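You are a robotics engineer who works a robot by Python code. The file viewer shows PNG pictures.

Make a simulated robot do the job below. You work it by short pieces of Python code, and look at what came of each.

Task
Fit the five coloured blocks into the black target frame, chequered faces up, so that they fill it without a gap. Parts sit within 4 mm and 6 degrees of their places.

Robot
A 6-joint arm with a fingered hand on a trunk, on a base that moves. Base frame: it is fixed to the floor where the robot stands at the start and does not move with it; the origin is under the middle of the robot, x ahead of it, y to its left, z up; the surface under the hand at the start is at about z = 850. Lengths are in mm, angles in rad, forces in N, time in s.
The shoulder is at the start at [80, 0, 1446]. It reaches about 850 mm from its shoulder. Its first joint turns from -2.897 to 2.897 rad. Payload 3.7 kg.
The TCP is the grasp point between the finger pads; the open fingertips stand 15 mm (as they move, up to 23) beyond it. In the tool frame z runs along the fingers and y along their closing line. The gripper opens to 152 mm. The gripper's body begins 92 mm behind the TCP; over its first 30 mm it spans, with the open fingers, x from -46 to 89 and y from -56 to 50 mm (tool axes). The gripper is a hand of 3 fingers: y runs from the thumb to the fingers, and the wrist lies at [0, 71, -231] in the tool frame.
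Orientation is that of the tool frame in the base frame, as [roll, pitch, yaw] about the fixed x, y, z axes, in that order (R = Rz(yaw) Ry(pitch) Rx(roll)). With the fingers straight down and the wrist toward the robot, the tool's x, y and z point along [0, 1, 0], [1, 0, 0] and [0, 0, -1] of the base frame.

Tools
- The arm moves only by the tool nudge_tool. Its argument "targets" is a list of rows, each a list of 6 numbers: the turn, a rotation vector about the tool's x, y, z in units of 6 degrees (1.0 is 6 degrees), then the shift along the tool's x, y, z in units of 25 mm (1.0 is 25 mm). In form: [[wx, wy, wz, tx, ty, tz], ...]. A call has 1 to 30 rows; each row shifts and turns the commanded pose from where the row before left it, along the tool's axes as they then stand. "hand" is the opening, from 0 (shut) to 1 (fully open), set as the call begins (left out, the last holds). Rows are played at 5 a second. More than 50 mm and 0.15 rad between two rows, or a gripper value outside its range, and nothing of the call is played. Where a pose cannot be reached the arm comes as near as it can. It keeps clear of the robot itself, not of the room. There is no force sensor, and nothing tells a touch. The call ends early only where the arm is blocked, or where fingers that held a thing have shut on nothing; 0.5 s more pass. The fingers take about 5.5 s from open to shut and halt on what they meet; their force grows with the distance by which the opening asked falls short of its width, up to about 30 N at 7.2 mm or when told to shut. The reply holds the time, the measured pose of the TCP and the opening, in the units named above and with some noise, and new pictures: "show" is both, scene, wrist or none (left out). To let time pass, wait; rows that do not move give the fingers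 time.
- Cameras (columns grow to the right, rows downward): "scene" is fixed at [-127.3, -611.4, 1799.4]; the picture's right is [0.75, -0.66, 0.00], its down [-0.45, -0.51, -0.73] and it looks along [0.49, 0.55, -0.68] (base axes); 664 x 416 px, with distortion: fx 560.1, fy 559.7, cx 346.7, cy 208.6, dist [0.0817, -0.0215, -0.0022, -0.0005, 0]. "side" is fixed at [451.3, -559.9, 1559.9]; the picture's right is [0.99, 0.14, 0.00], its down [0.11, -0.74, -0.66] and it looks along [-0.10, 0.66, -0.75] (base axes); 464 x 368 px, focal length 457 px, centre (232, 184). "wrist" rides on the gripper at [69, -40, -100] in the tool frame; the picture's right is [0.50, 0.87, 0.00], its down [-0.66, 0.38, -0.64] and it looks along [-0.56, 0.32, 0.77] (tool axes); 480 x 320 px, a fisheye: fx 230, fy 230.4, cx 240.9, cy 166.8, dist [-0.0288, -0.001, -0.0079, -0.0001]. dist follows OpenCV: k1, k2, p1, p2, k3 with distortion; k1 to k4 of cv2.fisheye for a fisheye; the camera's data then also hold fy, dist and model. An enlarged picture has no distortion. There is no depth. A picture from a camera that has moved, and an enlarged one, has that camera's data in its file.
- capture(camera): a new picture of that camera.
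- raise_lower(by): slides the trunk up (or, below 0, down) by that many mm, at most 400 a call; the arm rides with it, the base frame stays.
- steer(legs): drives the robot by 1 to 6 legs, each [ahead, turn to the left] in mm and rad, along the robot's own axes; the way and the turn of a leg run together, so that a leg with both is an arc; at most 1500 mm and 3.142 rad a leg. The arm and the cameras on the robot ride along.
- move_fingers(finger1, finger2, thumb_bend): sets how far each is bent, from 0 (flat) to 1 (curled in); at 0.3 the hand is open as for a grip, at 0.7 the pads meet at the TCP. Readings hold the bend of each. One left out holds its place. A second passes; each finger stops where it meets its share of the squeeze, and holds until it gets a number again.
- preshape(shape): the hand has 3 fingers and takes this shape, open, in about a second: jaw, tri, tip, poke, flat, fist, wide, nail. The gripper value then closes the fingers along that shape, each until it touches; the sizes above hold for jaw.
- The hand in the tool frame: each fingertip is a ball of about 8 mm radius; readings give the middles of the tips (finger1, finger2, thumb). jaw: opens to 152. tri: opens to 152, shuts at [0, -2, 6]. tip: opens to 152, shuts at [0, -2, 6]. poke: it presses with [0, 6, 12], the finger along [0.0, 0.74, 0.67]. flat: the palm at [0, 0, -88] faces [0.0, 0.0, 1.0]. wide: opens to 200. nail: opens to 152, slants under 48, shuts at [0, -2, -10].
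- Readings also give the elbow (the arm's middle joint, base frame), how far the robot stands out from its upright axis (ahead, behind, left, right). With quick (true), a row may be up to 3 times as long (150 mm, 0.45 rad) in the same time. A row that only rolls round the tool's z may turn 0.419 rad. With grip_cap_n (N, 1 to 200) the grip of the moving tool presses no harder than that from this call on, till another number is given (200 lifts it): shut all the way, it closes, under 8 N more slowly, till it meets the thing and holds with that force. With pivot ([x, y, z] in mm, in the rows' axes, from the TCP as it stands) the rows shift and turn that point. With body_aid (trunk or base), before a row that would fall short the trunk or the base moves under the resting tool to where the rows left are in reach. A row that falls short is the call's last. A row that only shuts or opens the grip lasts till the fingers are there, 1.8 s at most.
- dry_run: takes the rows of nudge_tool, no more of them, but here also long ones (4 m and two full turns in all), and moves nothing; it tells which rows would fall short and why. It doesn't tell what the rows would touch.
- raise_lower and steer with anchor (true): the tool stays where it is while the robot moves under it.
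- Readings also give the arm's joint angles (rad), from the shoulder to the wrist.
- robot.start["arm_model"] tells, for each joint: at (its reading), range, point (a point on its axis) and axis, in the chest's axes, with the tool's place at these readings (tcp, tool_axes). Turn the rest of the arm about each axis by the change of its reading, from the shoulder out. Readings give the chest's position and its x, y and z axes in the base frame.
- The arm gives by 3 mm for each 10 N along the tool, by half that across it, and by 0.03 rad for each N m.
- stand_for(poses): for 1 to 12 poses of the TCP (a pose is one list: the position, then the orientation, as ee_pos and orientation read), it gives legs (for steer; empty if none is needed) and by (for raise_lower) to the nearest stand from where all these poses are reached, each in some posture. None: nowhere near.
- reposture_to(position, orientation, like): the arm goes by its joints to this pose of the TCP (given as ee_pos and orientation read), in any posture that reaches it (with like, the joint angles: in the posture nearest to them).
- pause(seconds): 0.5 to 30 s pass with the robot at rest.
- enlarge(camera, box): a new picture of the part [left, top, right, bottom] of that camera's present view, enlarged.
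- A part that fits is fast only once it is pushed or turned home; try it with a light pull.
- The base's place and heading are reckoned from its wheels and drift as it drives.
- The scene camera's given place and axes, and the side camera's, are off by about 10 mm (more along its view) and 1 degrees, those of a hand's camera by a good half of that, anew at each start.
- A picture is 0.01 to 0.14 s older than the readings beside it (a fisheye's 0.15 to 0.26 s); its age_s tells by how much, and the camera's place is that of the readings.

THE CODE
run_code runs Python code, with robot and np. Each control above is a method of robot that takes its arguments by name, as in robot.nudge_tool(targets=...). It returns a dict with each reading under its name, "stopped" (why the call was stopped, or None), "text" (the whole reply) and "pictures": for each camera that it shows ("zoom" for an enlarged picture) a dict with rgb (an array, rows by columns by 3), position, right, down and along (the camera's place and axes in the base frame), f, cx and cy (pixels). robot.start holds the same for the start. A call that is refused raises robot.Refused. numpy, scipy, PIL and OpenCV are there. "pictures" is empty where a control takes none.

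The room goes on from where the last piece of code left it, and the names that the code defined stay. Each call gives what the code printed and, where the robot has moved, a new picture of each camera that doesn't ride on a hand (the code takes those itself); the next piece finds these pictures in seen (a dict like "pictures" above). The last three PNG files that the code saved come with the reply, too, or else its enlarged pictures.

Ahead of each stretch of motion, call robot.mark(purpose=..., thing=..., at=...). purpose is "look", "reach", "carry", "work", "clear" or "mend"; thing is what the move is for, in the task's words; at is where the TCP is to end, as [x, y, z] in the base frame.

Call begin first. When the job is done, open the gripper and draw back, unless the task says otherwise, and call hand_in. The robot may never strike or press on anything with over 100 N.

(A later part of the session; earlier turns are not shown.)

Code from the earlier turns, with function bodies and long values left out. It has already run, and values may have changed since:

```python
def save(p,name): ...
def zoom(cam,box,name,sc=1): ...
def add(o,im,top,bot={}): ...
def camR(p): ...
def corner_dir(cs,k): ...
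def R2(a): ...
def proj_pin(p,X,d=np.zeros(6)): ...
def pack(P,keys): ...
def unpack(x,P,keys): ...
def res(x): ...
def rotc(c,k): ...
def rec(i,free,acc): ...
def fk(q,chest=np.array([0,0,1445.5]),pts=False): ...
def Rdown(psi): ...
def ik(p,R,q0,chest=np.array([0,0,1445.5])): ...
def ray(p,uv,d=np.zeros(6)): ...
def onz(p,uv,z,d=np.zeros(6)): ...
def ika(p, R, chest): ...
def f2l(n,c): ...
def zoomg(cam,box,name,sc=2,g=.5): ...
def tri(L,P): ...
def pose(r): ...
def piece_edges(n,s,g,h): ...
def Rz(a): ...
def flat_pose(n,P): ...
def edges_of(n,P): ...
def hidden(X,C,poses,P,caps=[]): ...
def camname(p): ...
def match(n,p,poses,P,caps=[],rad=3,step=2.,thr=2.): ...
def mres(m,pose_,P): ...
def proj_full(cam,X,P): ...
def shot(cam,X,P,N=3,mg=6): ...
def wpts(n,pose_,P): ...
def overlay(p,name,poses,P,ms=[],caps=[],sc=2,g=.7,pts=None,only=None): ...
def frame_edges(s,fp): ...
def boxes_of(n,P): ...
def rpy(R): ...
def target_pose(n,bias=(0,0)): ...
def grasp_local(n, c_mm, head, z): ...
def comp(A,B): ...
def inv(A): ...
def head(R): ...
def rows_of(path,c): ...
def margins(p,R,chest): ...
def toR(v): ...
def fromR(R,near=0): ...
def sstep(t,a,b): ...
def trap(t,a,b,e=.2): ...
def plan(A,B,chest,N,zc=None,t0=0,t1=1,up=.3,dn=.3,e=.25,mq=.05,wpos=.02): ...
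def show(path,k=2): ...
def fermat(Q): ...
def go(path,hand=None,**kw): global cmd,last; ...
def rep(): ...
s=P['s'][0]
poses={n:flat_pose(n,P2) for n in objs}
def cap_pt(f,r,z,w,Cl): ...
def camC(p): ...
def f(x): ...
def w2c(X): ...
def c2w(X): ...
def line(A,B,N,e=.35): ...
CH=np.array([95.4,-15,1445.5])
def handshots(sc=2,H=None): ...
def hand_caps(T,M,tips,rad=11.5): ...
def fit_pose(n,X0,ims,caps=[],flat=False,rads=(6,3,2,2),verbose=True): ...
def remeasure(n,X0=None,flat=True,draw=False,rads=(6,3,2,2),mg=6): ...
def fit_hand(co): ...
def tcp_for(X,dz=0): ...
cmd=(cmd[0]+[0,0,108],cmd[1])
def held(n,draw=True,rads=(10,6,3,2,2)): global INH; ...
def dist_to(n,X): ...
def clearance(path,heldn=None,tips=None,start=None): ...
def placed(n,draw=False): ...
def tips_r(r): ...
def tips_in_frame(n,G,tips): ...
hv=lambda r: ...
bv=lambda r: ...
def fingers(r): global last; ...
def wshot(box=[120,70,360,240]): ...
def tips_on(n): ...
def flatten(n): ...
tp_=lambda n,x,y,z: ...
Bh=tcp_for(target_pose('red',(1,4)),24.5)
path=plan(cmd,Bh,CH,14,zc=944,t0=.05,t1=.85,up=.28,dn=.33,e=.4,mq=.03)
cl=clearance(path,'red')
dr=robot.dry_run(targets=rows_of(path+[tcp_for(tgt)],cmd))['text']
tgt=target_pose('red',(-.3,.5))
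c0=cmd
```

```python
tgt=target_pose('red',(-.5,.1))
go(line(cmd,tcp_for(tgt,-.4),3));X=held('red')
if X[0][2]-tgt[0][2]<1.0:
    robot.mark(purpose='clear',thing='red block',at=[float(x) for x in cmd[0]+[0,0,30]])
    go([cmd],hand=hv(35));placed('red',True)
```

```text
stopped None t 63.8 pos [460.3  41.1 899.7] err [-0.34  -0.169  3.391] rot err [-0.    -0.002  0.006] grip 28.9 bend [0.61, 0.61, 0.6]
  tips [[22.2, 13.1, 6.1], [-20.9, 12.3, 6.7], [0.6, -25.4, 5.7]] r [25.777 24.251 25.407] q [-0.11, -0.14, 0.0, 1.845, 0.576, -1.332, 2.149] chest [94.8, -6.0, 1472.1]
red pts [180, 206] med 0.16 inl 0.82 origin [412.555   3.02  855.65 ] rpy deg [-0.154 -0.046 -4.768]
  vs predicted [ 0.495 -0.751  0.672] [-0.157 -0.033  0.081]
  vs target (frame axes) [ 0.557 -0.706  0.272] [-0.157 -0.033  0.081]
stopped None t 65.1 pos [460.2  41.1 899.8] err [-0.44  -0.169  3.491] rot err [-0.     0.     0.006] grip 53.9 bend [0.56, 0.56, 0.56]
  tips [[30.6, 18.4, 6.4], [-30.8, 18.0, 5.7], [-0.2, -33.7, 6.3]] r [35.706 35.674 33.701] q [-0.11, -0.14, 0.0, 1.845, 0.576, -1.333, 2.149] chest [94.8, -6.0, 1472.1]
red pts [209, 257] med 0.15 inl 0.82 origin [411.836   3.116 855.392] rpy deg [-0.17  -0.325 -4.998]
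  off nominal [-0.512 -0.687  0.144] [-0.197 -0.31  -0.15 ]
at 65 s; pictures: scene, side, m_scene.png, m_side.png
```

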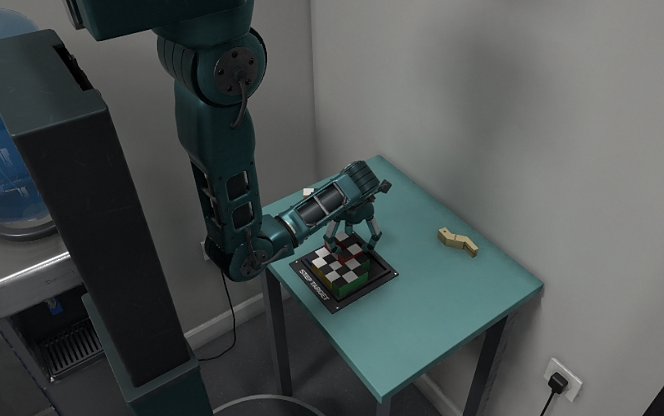

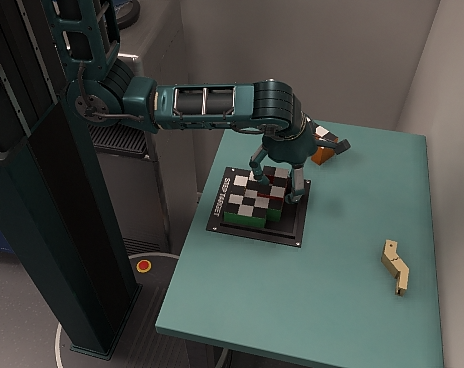

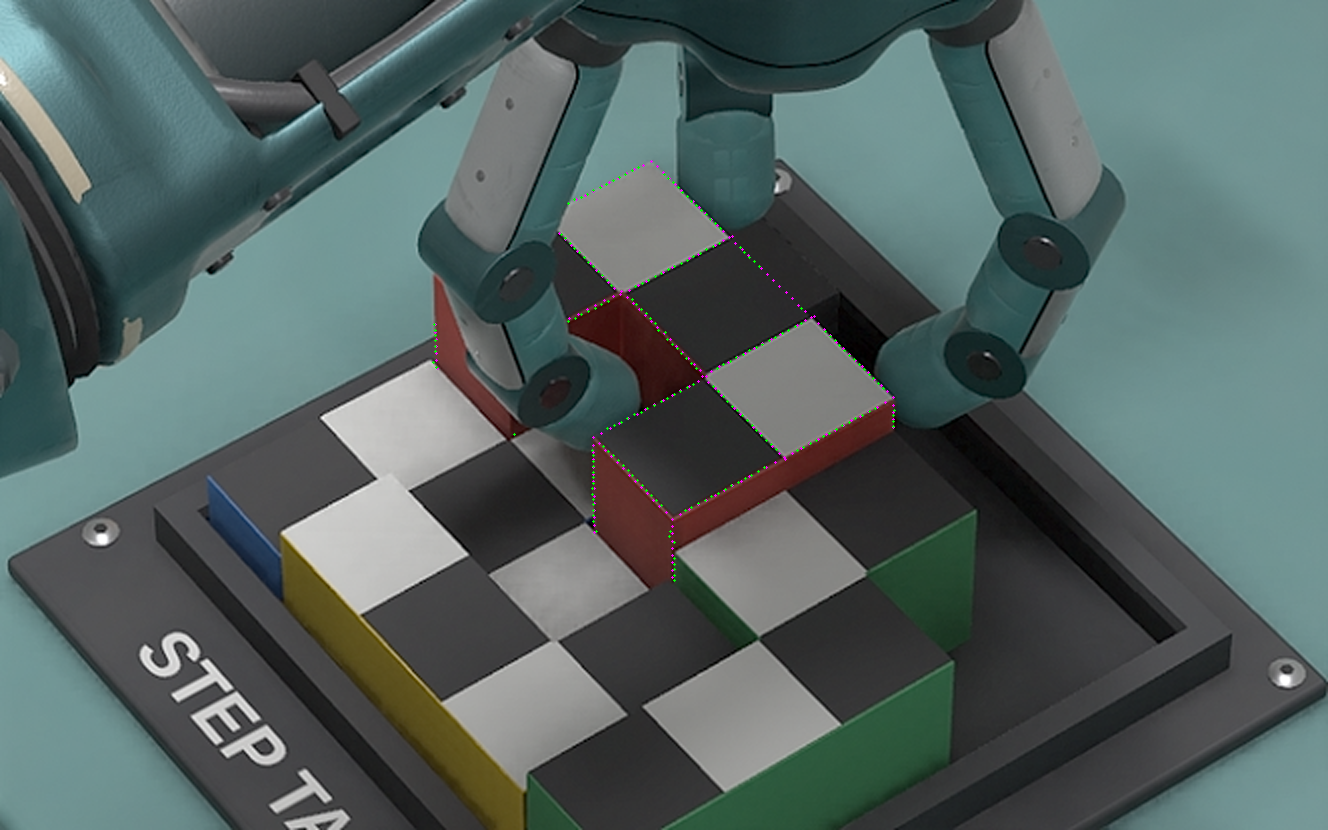

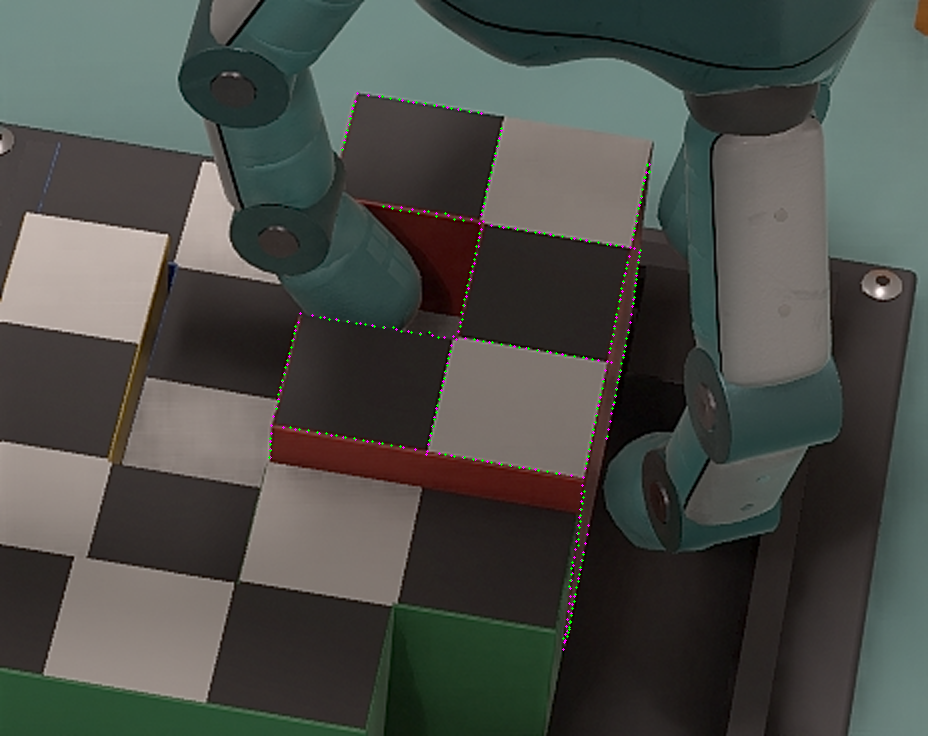

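```python
flatten('red')
Go=grasp_local('orange',(4.5*s+6.5,1.5*s-.3),-120,51.5)
pk=w2c(comp(poses['orange'],Go));print(pk[0],head(pk[1]),[(d,round(float(ika(pk[0]+[0,0,d],pk[1],CH)[1]),3)) for d in(0,25,40)])
pl=w2c(comp(target_pose('orange'),Go));clearance([pl],tips=tips_r([25]*3),start=pl);clearance([pl],tips=tips_r([35]*3),start=pl)
X=remeasure('orange');print(X[0]-poses['orange'][0])
path=plan(cmd,(pk[0]+[0,0,22],pk[1]),CH,14,zc=931,t0=.15,up=.26,dn=.25,e=.35,mq=.04);show(path)
clearance(path[:3]);cl=clearance(path[3:],start=path[2]);dr=robot.dry_run(targets=rows_of(path+[pk],cmd))['text'];print(dr)
if dr.startswith('every') and min(cl.values())>3:
    robot.mark(purpose='reach',thing='orange block',at=[float(x) for x in pk[0]])
    go(path)
    X=remeasure('orange');print(X[0]-poses['orange'][0]);handshots();wshot()
    for n in('blue','yellow','green','red'): placed(n);flatten(n)
```

```text
[536.064 203.233 902.137] -70.13957049708502 [(0, 0.451), (25, 0.375), (40, 0.332)]
clearance {'red': 4.0, 'yellow': 33.4, 'green': 0.2, 'frame': 26.3}
clearance {'red': 4.1, 'yellow': 29.8, 'green': 0.2, 'blue': 37.7, 'frame': 26.5}
orange pts [98, 128] med 0.19 inl 0.81 origin [456.643 208.013 850.437] rpy deg [  0.      0.    -39.998]
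[-0.028  0.03   0.   ]
plan: q5 margin 0.381 reach 86 tilt 1.6 dev 0 step 23mm 0.125rad
[461.  41. 916.] [-125.   -0.    2.]
[465.  50. 931.] [-122.   -0.    2.]
[478.  80. 931.] [-112.    0.    1.]
[498. 121. 931.] [-98.   0.   1.]
[517. 163. 931.] [-84.   0.   0.]
[531. 193. 928.] [-74.   0.  -0.]
[536. 203. 924.] [-70.   0.  -0.]
clearance {'table': 32.7, 'red': 1.3, 'yellow': 25.5, 'green': 4.7, 'blue': 10.1, 'frame': 17.9}
clearance {'red': 16.8, 'green': 28.1, 'orange': 8.9}
every row is in reach
fingertips at the last pose, as now bent (base frame): [[569.0, 198.0, 897.0], [511.0, 177.0, 897.0], [523.0, 236.0, 898.0]]
stopped None t 68.3 pos [535.3 204.4 925.9] err [-0.764  1.167  1.763] rot err [-0.002  0.007  0.007] grip 53.9 bend [0.56, 0.56, 0.56]
  tips [[30.6, 18.4, 6.4], [-30.8, 18.0, 5.7], [0.3, -35.1, 6.0]] r [35.706 35.674 35.101] q [-0.496, 0.351, 0.0, 1.321, 0.7, -1.635, 1.656] chest [94.9, -5.8, 1472.1]
orange pts [291, 349] med 0.2 inl 0.96 origin [456.676 207.995 850.437] rpy deg [  0.      0.    -39.916]
[0.005 0.013 0.   ]
blue pts [137, 112] med 0.09 inl 0.93 origin [444.43   78.997 855.241] rpy deg [  0.04   -0.294 174.966]
  off nominal [-0.557  0.179  0.168] [-0.015  0.296 -0.185]
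yellow pts [171, 143] med 0.13 inl 0.96 origin [410.104 -21.397 855.284] rpy deg [ 0.299  0.074 85.698]
  off nominal [-0.573  0.407  0.116] [-0.05   0.304  0.546]
green pts [289, 323] med 0.18 inl 0.79 origin [359.931   7.508 854.924] rpy deg [  0.11   -0.089 -94.411]
  off nominal [-0.688 -0.206 -0.223] [-0.097 -0.102  0.438]
red pts [267, 312] med 0.2 inl 0.82 origin [411.821   3.295 855.144] rpy deg [-0.057 -0.374 -5.054]
  off nominal [-0.505 -0.537 -0.004] [-0.089 -0.367 -0.205]
at 68 s; pictures: scene, side, h_scene.png, h_side.png, a.png
```

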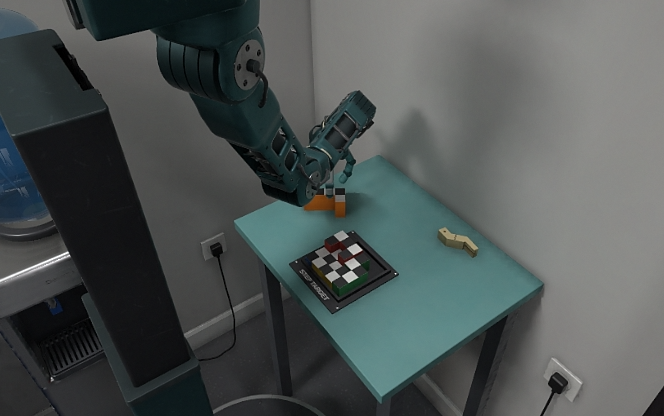

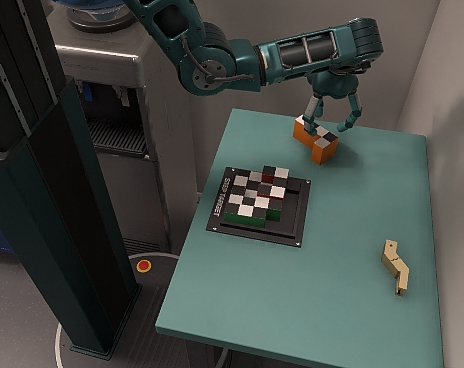

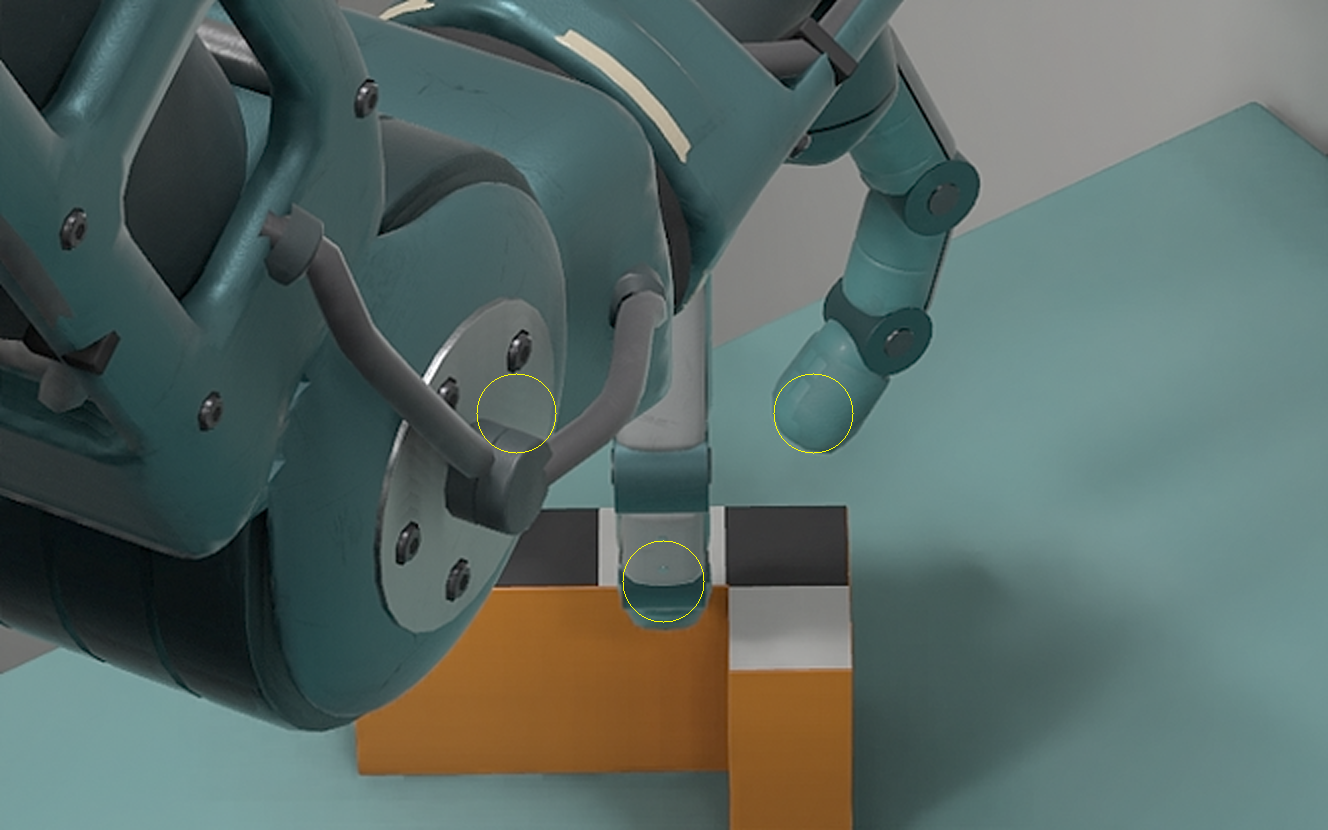

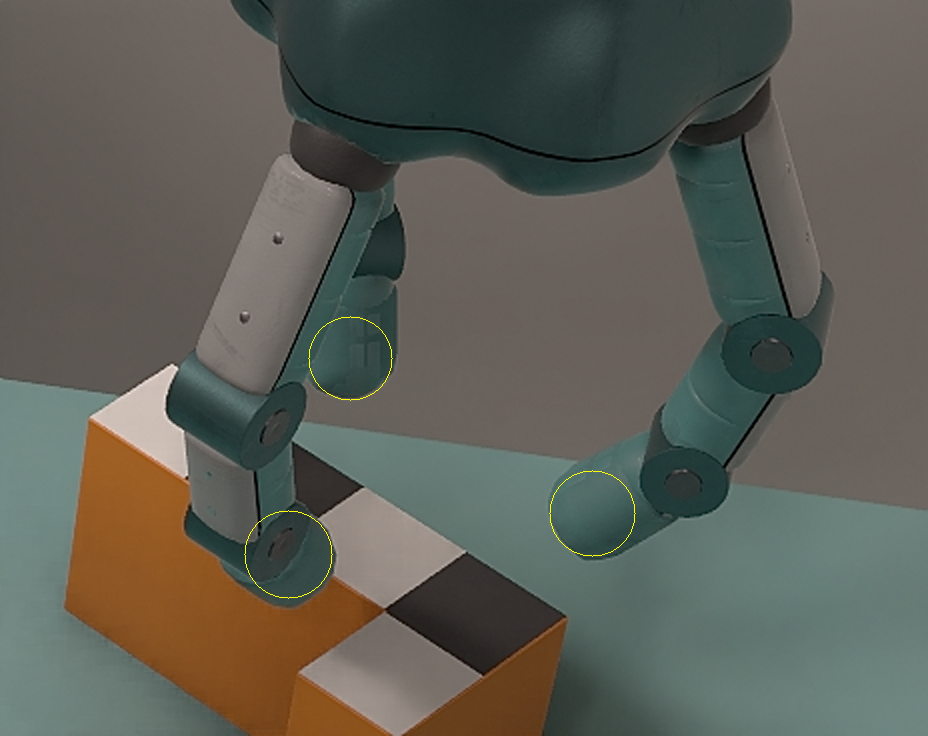

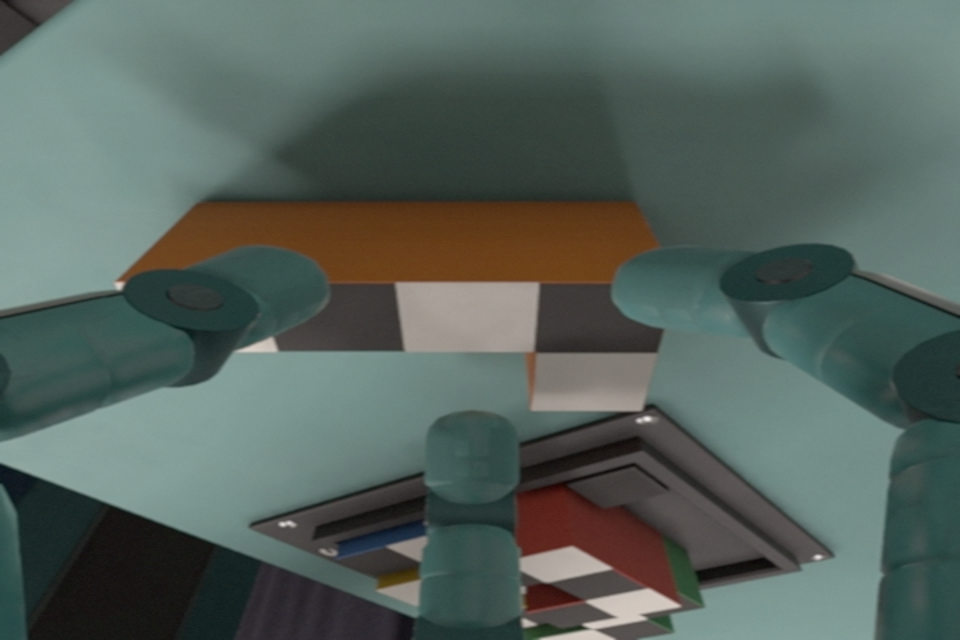

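```python
go(line(cmd,(pk[0]+[0,0,-.3],pk[1]),3))
X=remeasure('orange')
if np.linalg.norm(X[0]-poses['orange'][0])<2:
    fingers([23,21,23.5])
    poses['orange']=remeasure('orange',flat=False)
tips_on('orange');handshots();wshot()
```

```text
stopped None t 69.1 pos [534.5 202.7 903. ] err [-1.564 -0.533  1.163] rot err [-0.001  0.007  0.005] grip 53.9 bend [0.56, 0.56, 0.56]
  tips [[30.6, 18.4, 6.4], [-30.8, 18.0, 5.7], [0.3, -35.1, 6.0]] r [35.706 35.674 35.101] q [-0.496, 0.356, 0.0, 1.229, 0.698, -1.567, 1.6] chest [94.9, -5.9, 1472.1]
orange pts [294, 366] med 0.19 inl 0.97 origin [456.678 207.986 850.437] rpy deg [  0.    0.  -39.9]
stopped None t 70.4 pos [534.3 202.5 903.4] err [-1.764 -0.733  1.563] rot err [-0.002  0.007  0.005] grip 28.1 bend [0.61, 0.61, 0.61]
  tips [[20.8, 12.5, 7.9], [-21.0, 11.4, 7.3], [-0.4, -25.4, 5.3]] r [24.267 23.895 25.403] q [-0.496, 0.354, 0.0, 1.232, 0.698, -1.569, 1.6] chest [94.7, -6.0, 1472.1]
orange pts [267, 337] med 0.17 inl 0.95 origin [455.907 207.386 850.574] rpy deg [ -0.075  -0.04  -40.263]
tips on block [[136.2, 17.4, 43.2], [100.5, 39.1, 43.7], [136.6, 60.9, 45.8]]
at 70 s; pictures: scene, side, h_scene.png, h_side.png, a.png
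```

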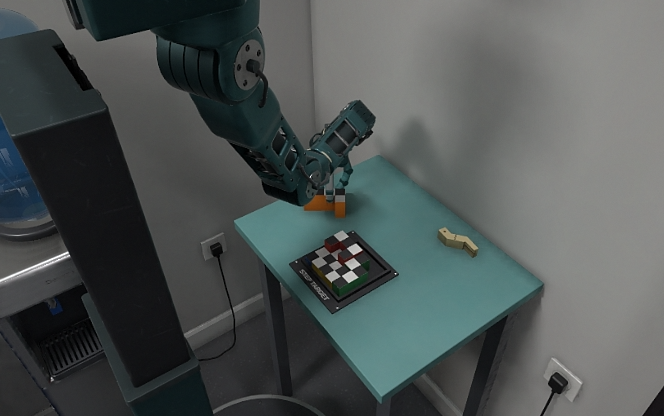

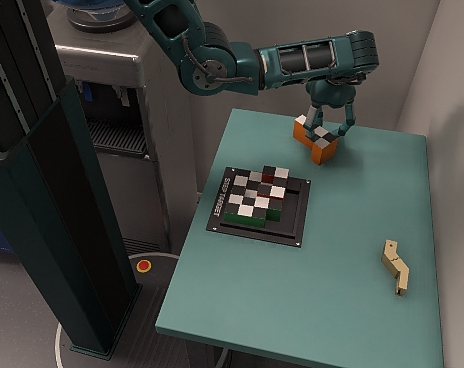

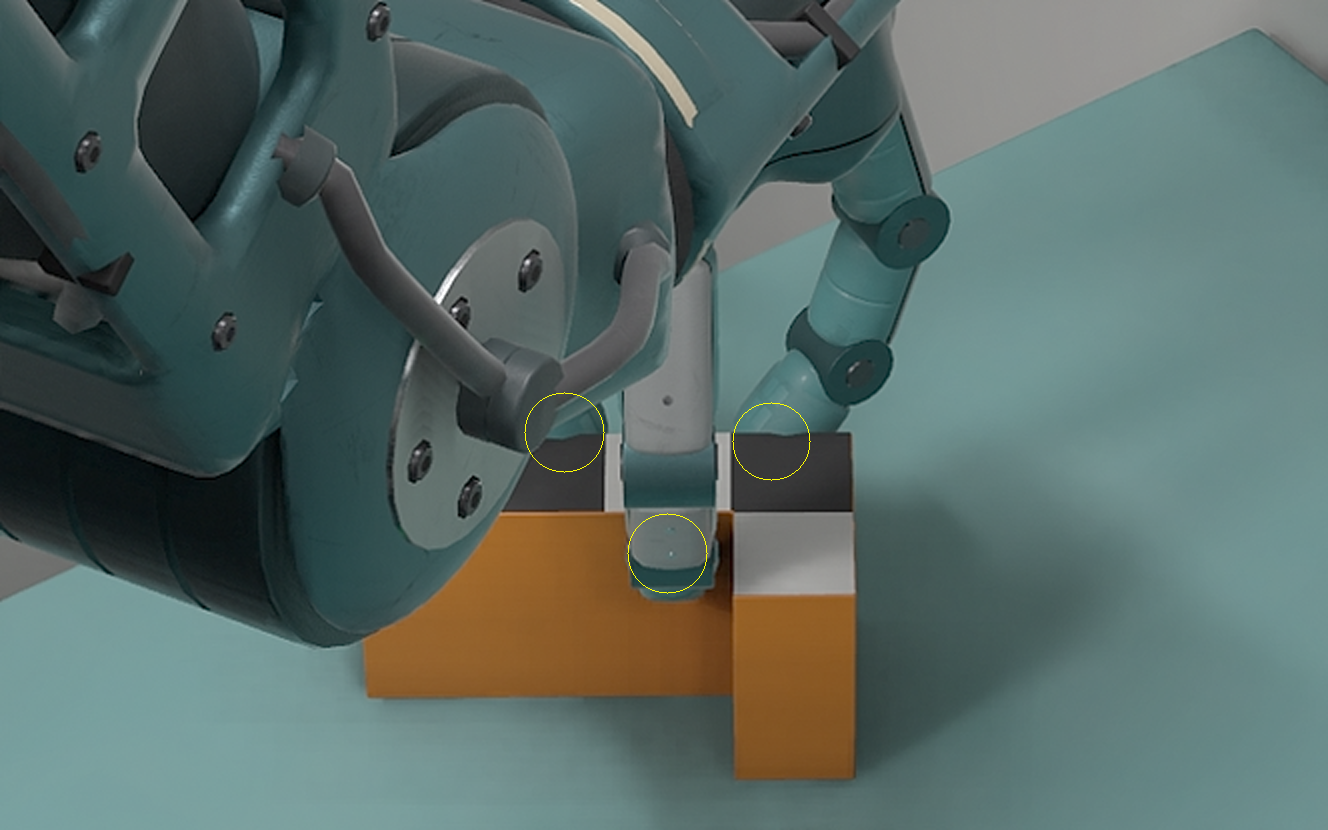

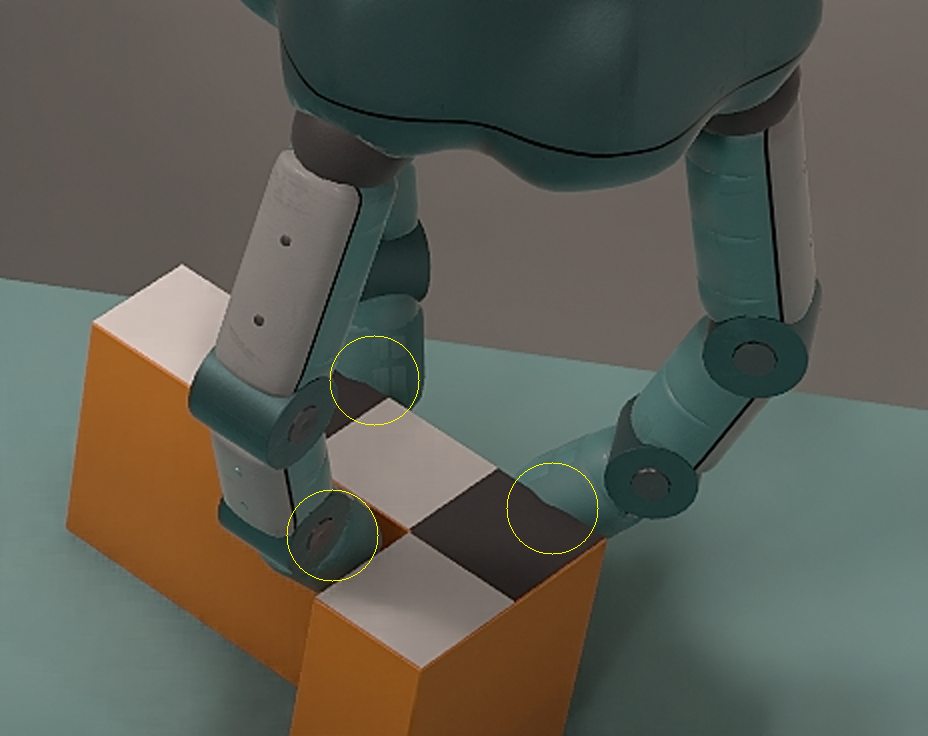

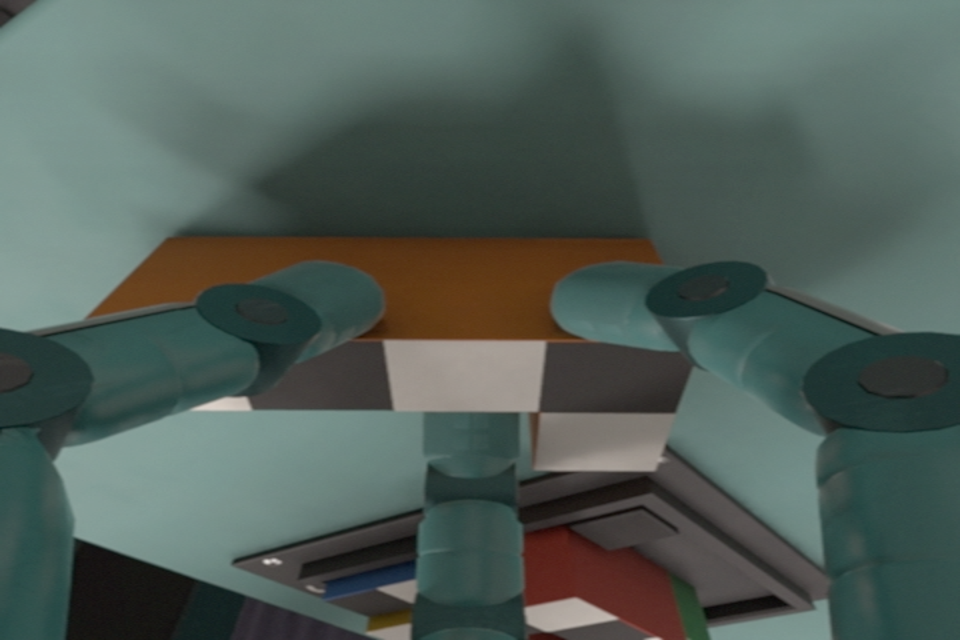

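```python
tgt=target_pose('orange',(0,0));INH=comp(inv(c2w(cmd)),poses['orange'])
robot.mark(purpose='carry',thing='orange block',at=[float(x) for x in tcp_for(tgt)[0]])
go(line(cmd,(cmd[0]+[0,-3,22],cmd[1]),3));held('orange');tips_on('orange')
```

```text
stopped None t 71.2 pos [534.2 199.8 924.1] err [-1.864 -0.433  0.263] rot err [-0.     0.005  0.005] grip 28.1 bend [0.61, 0.61, 0.61]
  tips [[20.8, 12.5, 7.9], [-21.0, 11.4, 7.3], [-0.4, -25.4, 5.3]] r [24.267 23.895 25.403] q [-0.489, 0.344, 0.0, 1.33, 0.702, -1.639, 1.651] chest [94.7, -6.0, 1472.1]
orange pts [249, 334] med 0.17 inl 0.94 origin [455.493 205.803 871.813] rpy deg [  0.903   0.647 -40.389]
  vs predicted [-0.444  1.264 -0.901] [ 1.191 -0.108 -0.131]
  vs target (frame axes) [ 34.229 205.576  16.375] [ 0.979 -0.612 54.453]
tips on block [[136.4, 16.9, 44.0], [100.6, 38.4, 44.9], [136.6, 60.3, 46.1]]
at 71 s; pictures: scene, side, m_scene.png, m_side.png
```

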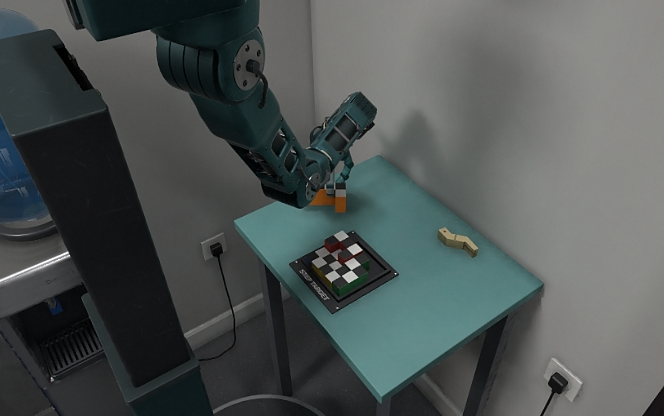

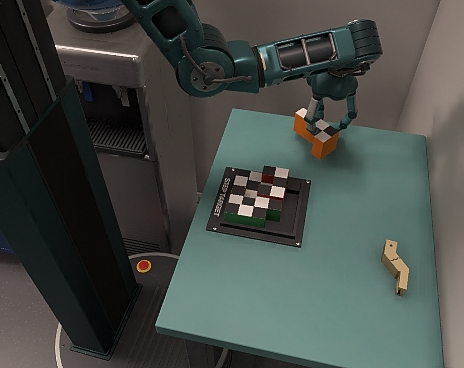

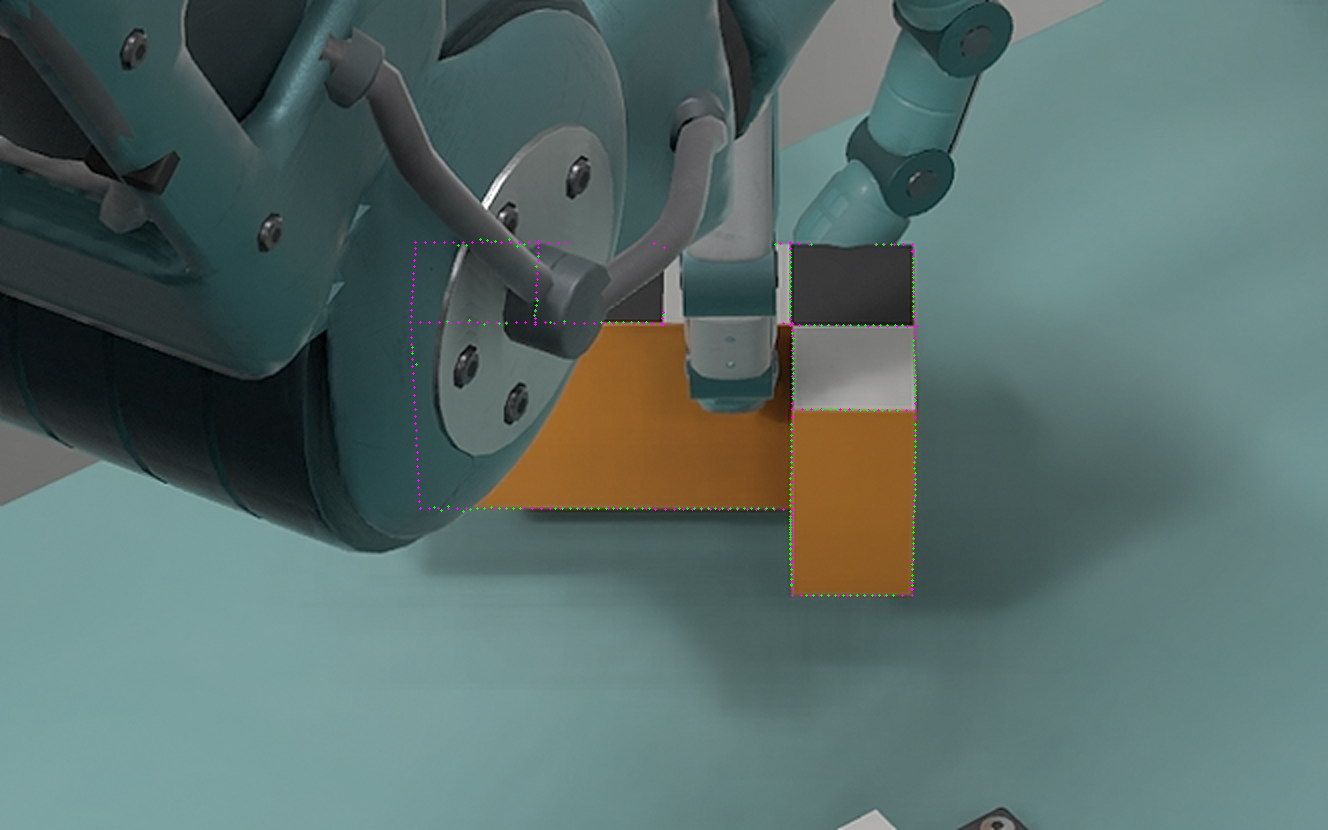

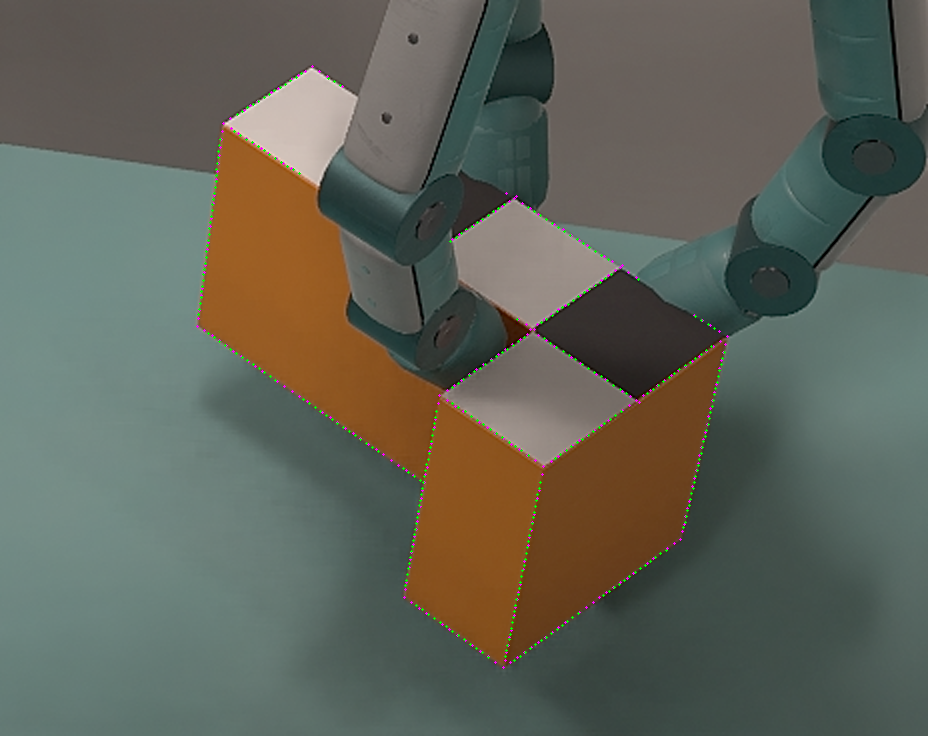

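```python
Bh=tcp_for(target_pose('orange',(5,-4.5)),16.5)
path=plan(cmd,Bh,CH,16,zc=960,t0=0,t1=.8,up=.35,dn=.38,e=.35,mq=.03);show(path)
cl=clearance(path,'orange');dr=robot.dry_run(targets=rows_of(path+[tcp_for(tgt)],cmd))['text'];print(dr)
if dr.startswith('every') and min(cl.values())>4:
    go(path);held('orange');tips_on('orange')
```

```text
plan: q5 margin 0.308 reach 86 tilt 0.9 dev 0 step 27mm 0.114rad
[534. 188. 934.] [-73.   0.  -0.]
[526. 153. 953.] [-82.  -0.   0.]
[515. 101. 960.] [-95.  -0.   0.]
[503.  49. 960.] [-108.   -0.    0.]
[494.   4. 960.] [-119.   -0.    1.]
[489. -17. 950.] [-124.   -1.    1.]
[489. -19. 933.] [-125.   -1.    1.]
[489. -19. 924.] [-125.   -1.    1.]
clearance {'red': 16.0, 'green': 16.3, 'h-table': 21.4, 'h-red': 6.5, 'h-yellow': 32.8, 'h-green': 5.6, 'h-blue': 32.5, 'h-frame': 6.6}
every row is in reach
fingertips at the last pose, as now bent (base frame): [[494.0, -35.0, 902.0], [459.0, -11.0, 902.0], [498.0, 8.0, 902.0]]
stopped None t 74.7 pos [488.5 -17.5 923.5] err [-0.335  1.341 -0.331] rot err [-0.     0.002  0.002] grip 28.0 bend [0.61, 0.61, 0.61]
  tips [[20.8, 12.5, 7.9], [-21.0, 11.4, 7.3], [-0.4, -25.4, 5.3]] r [24.267 23.895 25.403] q [0.093, -0.044, 0.0, 1.848, 0.627, -1.522, 2.025] chest [95.0, -6.0, 1472.1]
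orange pts [260, 246] med 0.17 inl 0.9 origin [449.566  48.146 871.4  ] rpy deg [  0.134  -0.089 -95.072]
  vs predicted [ 2.037 -0.157 -0.225] [-0.1   -0.126 -0.223]
  vs target (frame axes) [ 7.042 -4.484 16.275] [-0.1   -0.126 -0.223]
tips on block [[134.5, 16.9, 44.1], [98.6, 38.3, 45.2], [134.6, 60.3, 46.3]]
at 75 s; pictures: scene, side, m_scene.png, m_side.png
```

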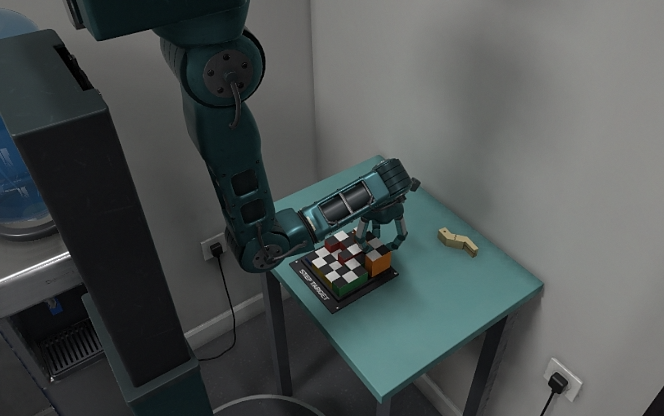

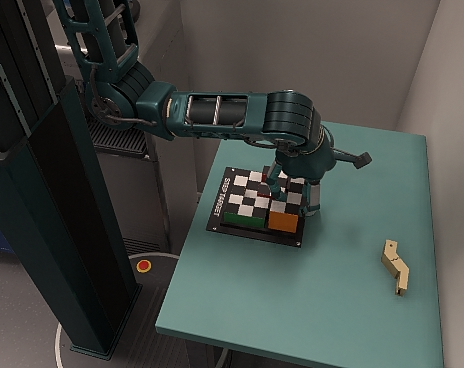

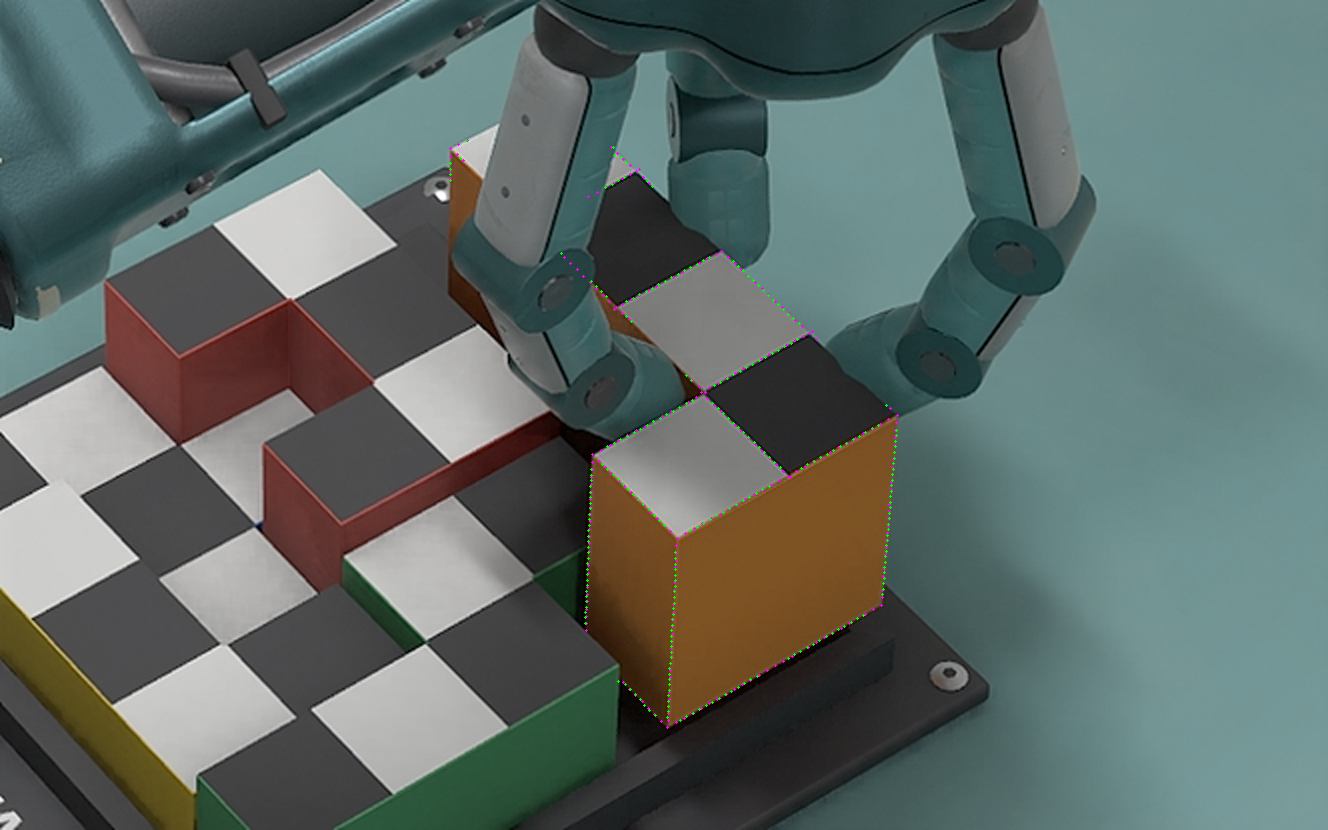

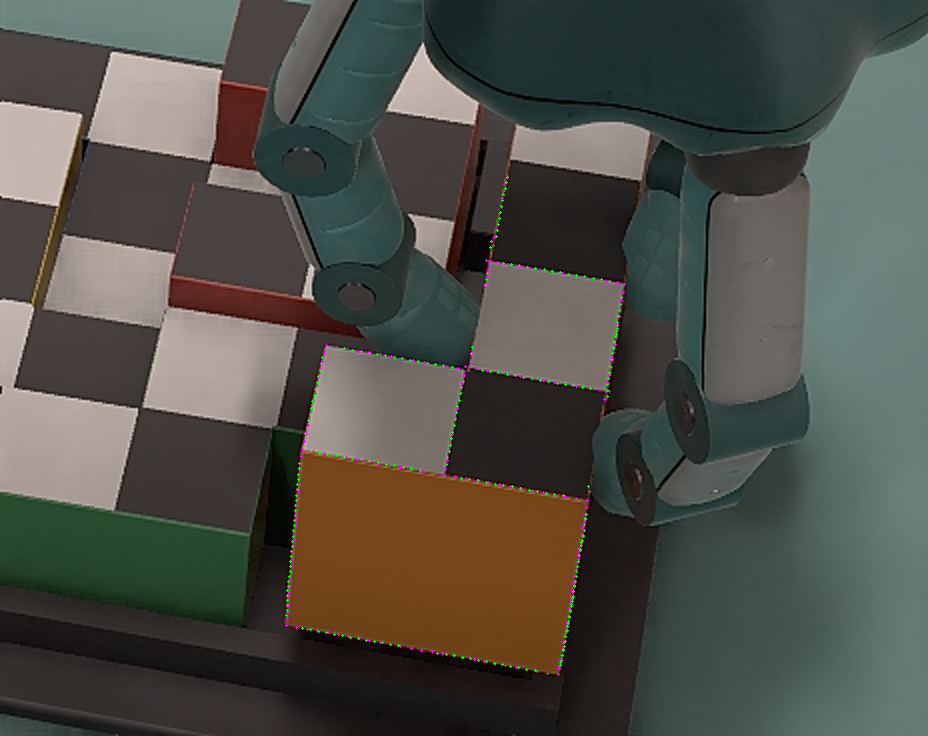

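```python
go(line(cmd,tp_('orange',-.5,-.2,13),3));held('orange');
```

```text
stopped None t 75.8 pos [481.6 -12.  922. ] err [-0.223  1.984  1.48 ] rot err [0.002 0.003 0.005] grip 28.0 bend [0.61, 0.61, 0.61]
  tips [[20.8, 12.5, 7.9], [-21.0, 11.4, 7.3], [-0.4, -25.4, 5.3]] r [24.267 23.895 25.403] q [0.084, -0.061, 0.0, 1.855, 0.628, -1.517, 2.023] chest [95.1, -6.1, 1472.1]
orange pts [237, 240] med 0.17 inl 0.9 origin [442.451  52.899 868.838] rpy deg [ -0.05    0.084 -94.684]
  vs predicted [0.461 0.039 0.426] [0.088 0.042 0.165]
  vs target (frame axes) [-0.044 -0.122 13.426] [0.088 0.042 0.165]
at 76 s; pictures: scene, side, m_scene.png, m_side.png
```

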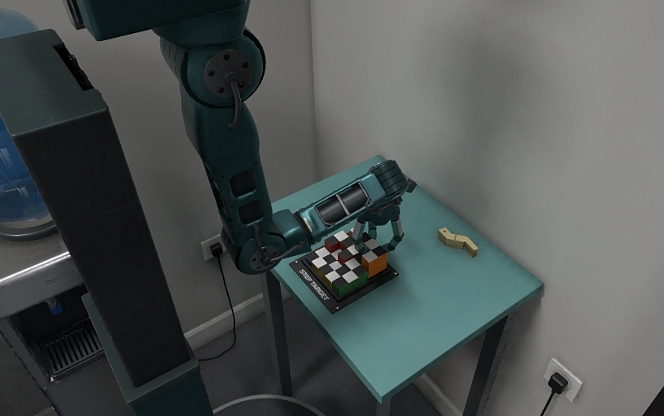

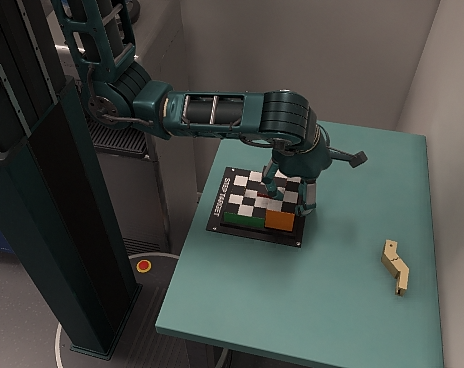

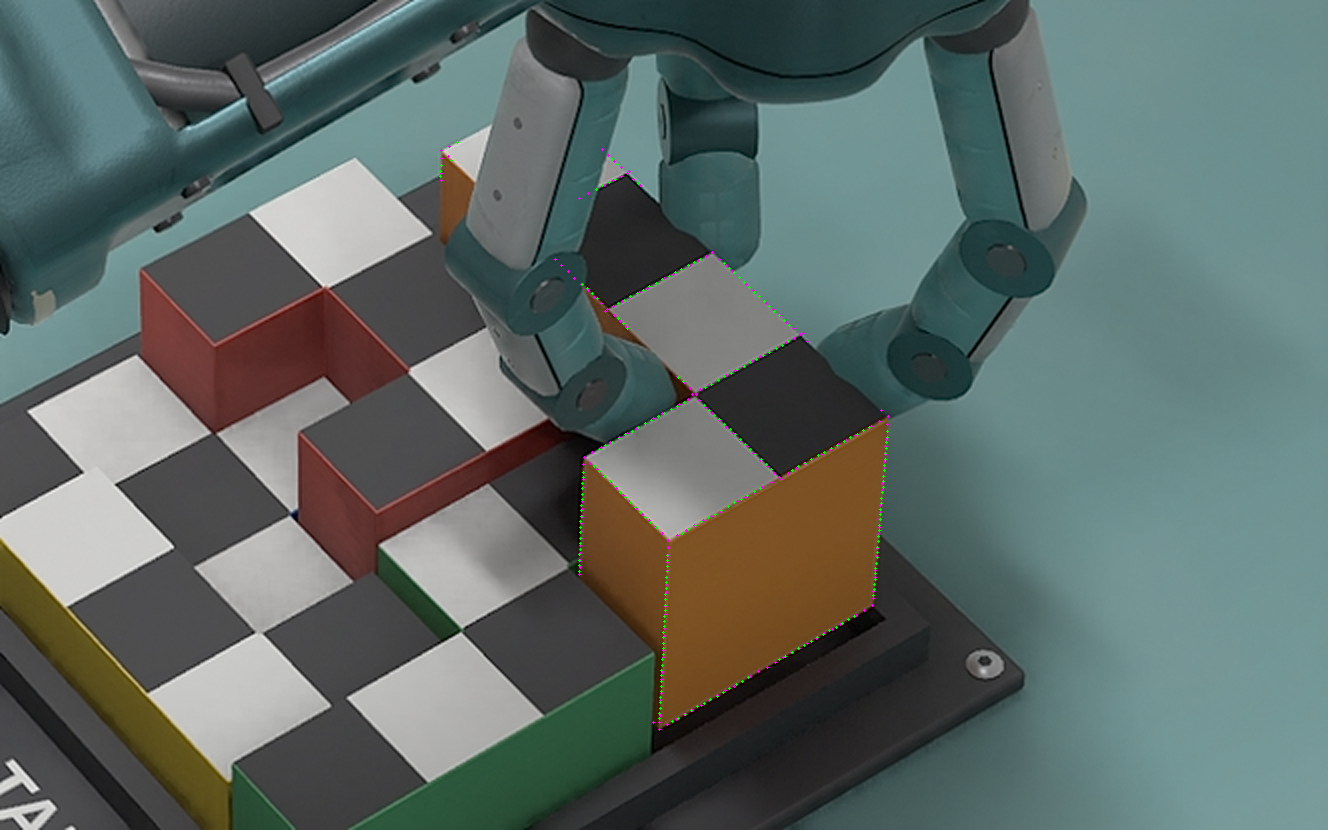

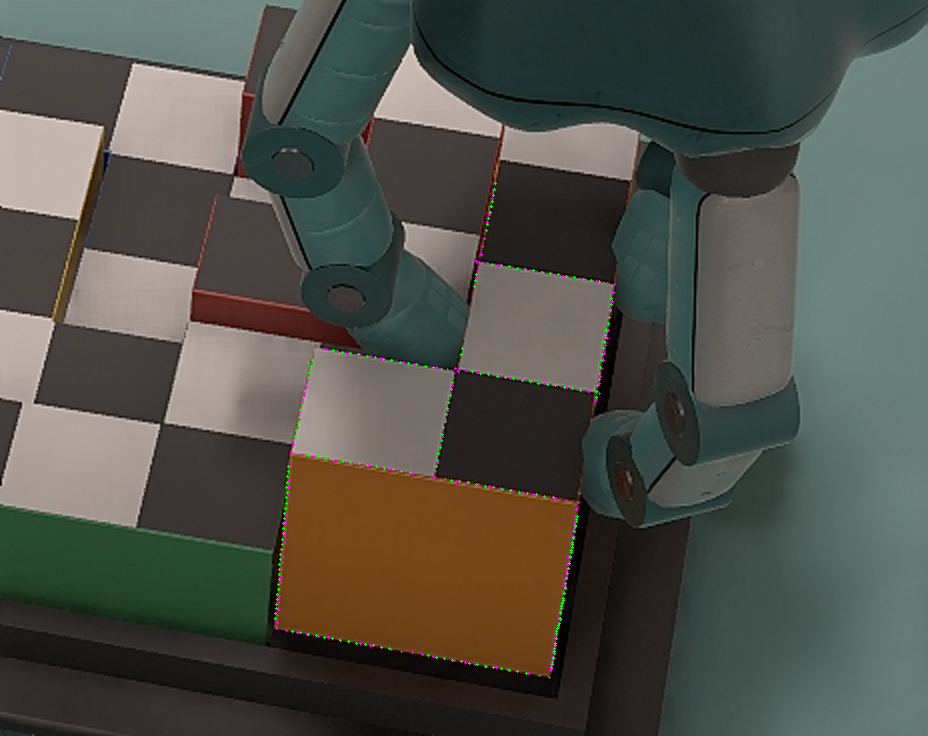

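```python
c0=cmd
go([(c0[0]+d,c0[1]) for d in np.array([[0,0,-2.5],[0,0,-6.5],[0,0,-10.5],[0,0,-13.3]])]);X=held('orange');
```

```text
stopped None t 76.8 pos [480.9 -12.8 907.8] err [-0.923  1.184  0.58 ] rot err [0.002 0.003 0.005] grip 28.0 bend [0.61, 0.61, 0.61]
  tips [[20.8, 12.5, 7.9], [-21.0, 11.4, 7.3], [-0.4, -25.4, 5.3]] r [24.267 23.895 25.403] q [0.084, -0.066, 0.0, 1.81, 0.63, -1.477, 1.993] chest [94.9, -5.9, 1472.1]
orange pts [201, 211] med 0.17 inl 0.85 origin [441.527  52.858 855.833] rpy deg [ -0.011   0.077 -94.688]
  vs predicted [-0.929 -0.043  0.325] [-0.01  -0.038 -0.004]
  vs target (frame axes) [-0.966 -0.243  0.451] [0.078 0.004 0.161]
at 77 s; pictures: scene, side, m_scene.png, m_side.png
```

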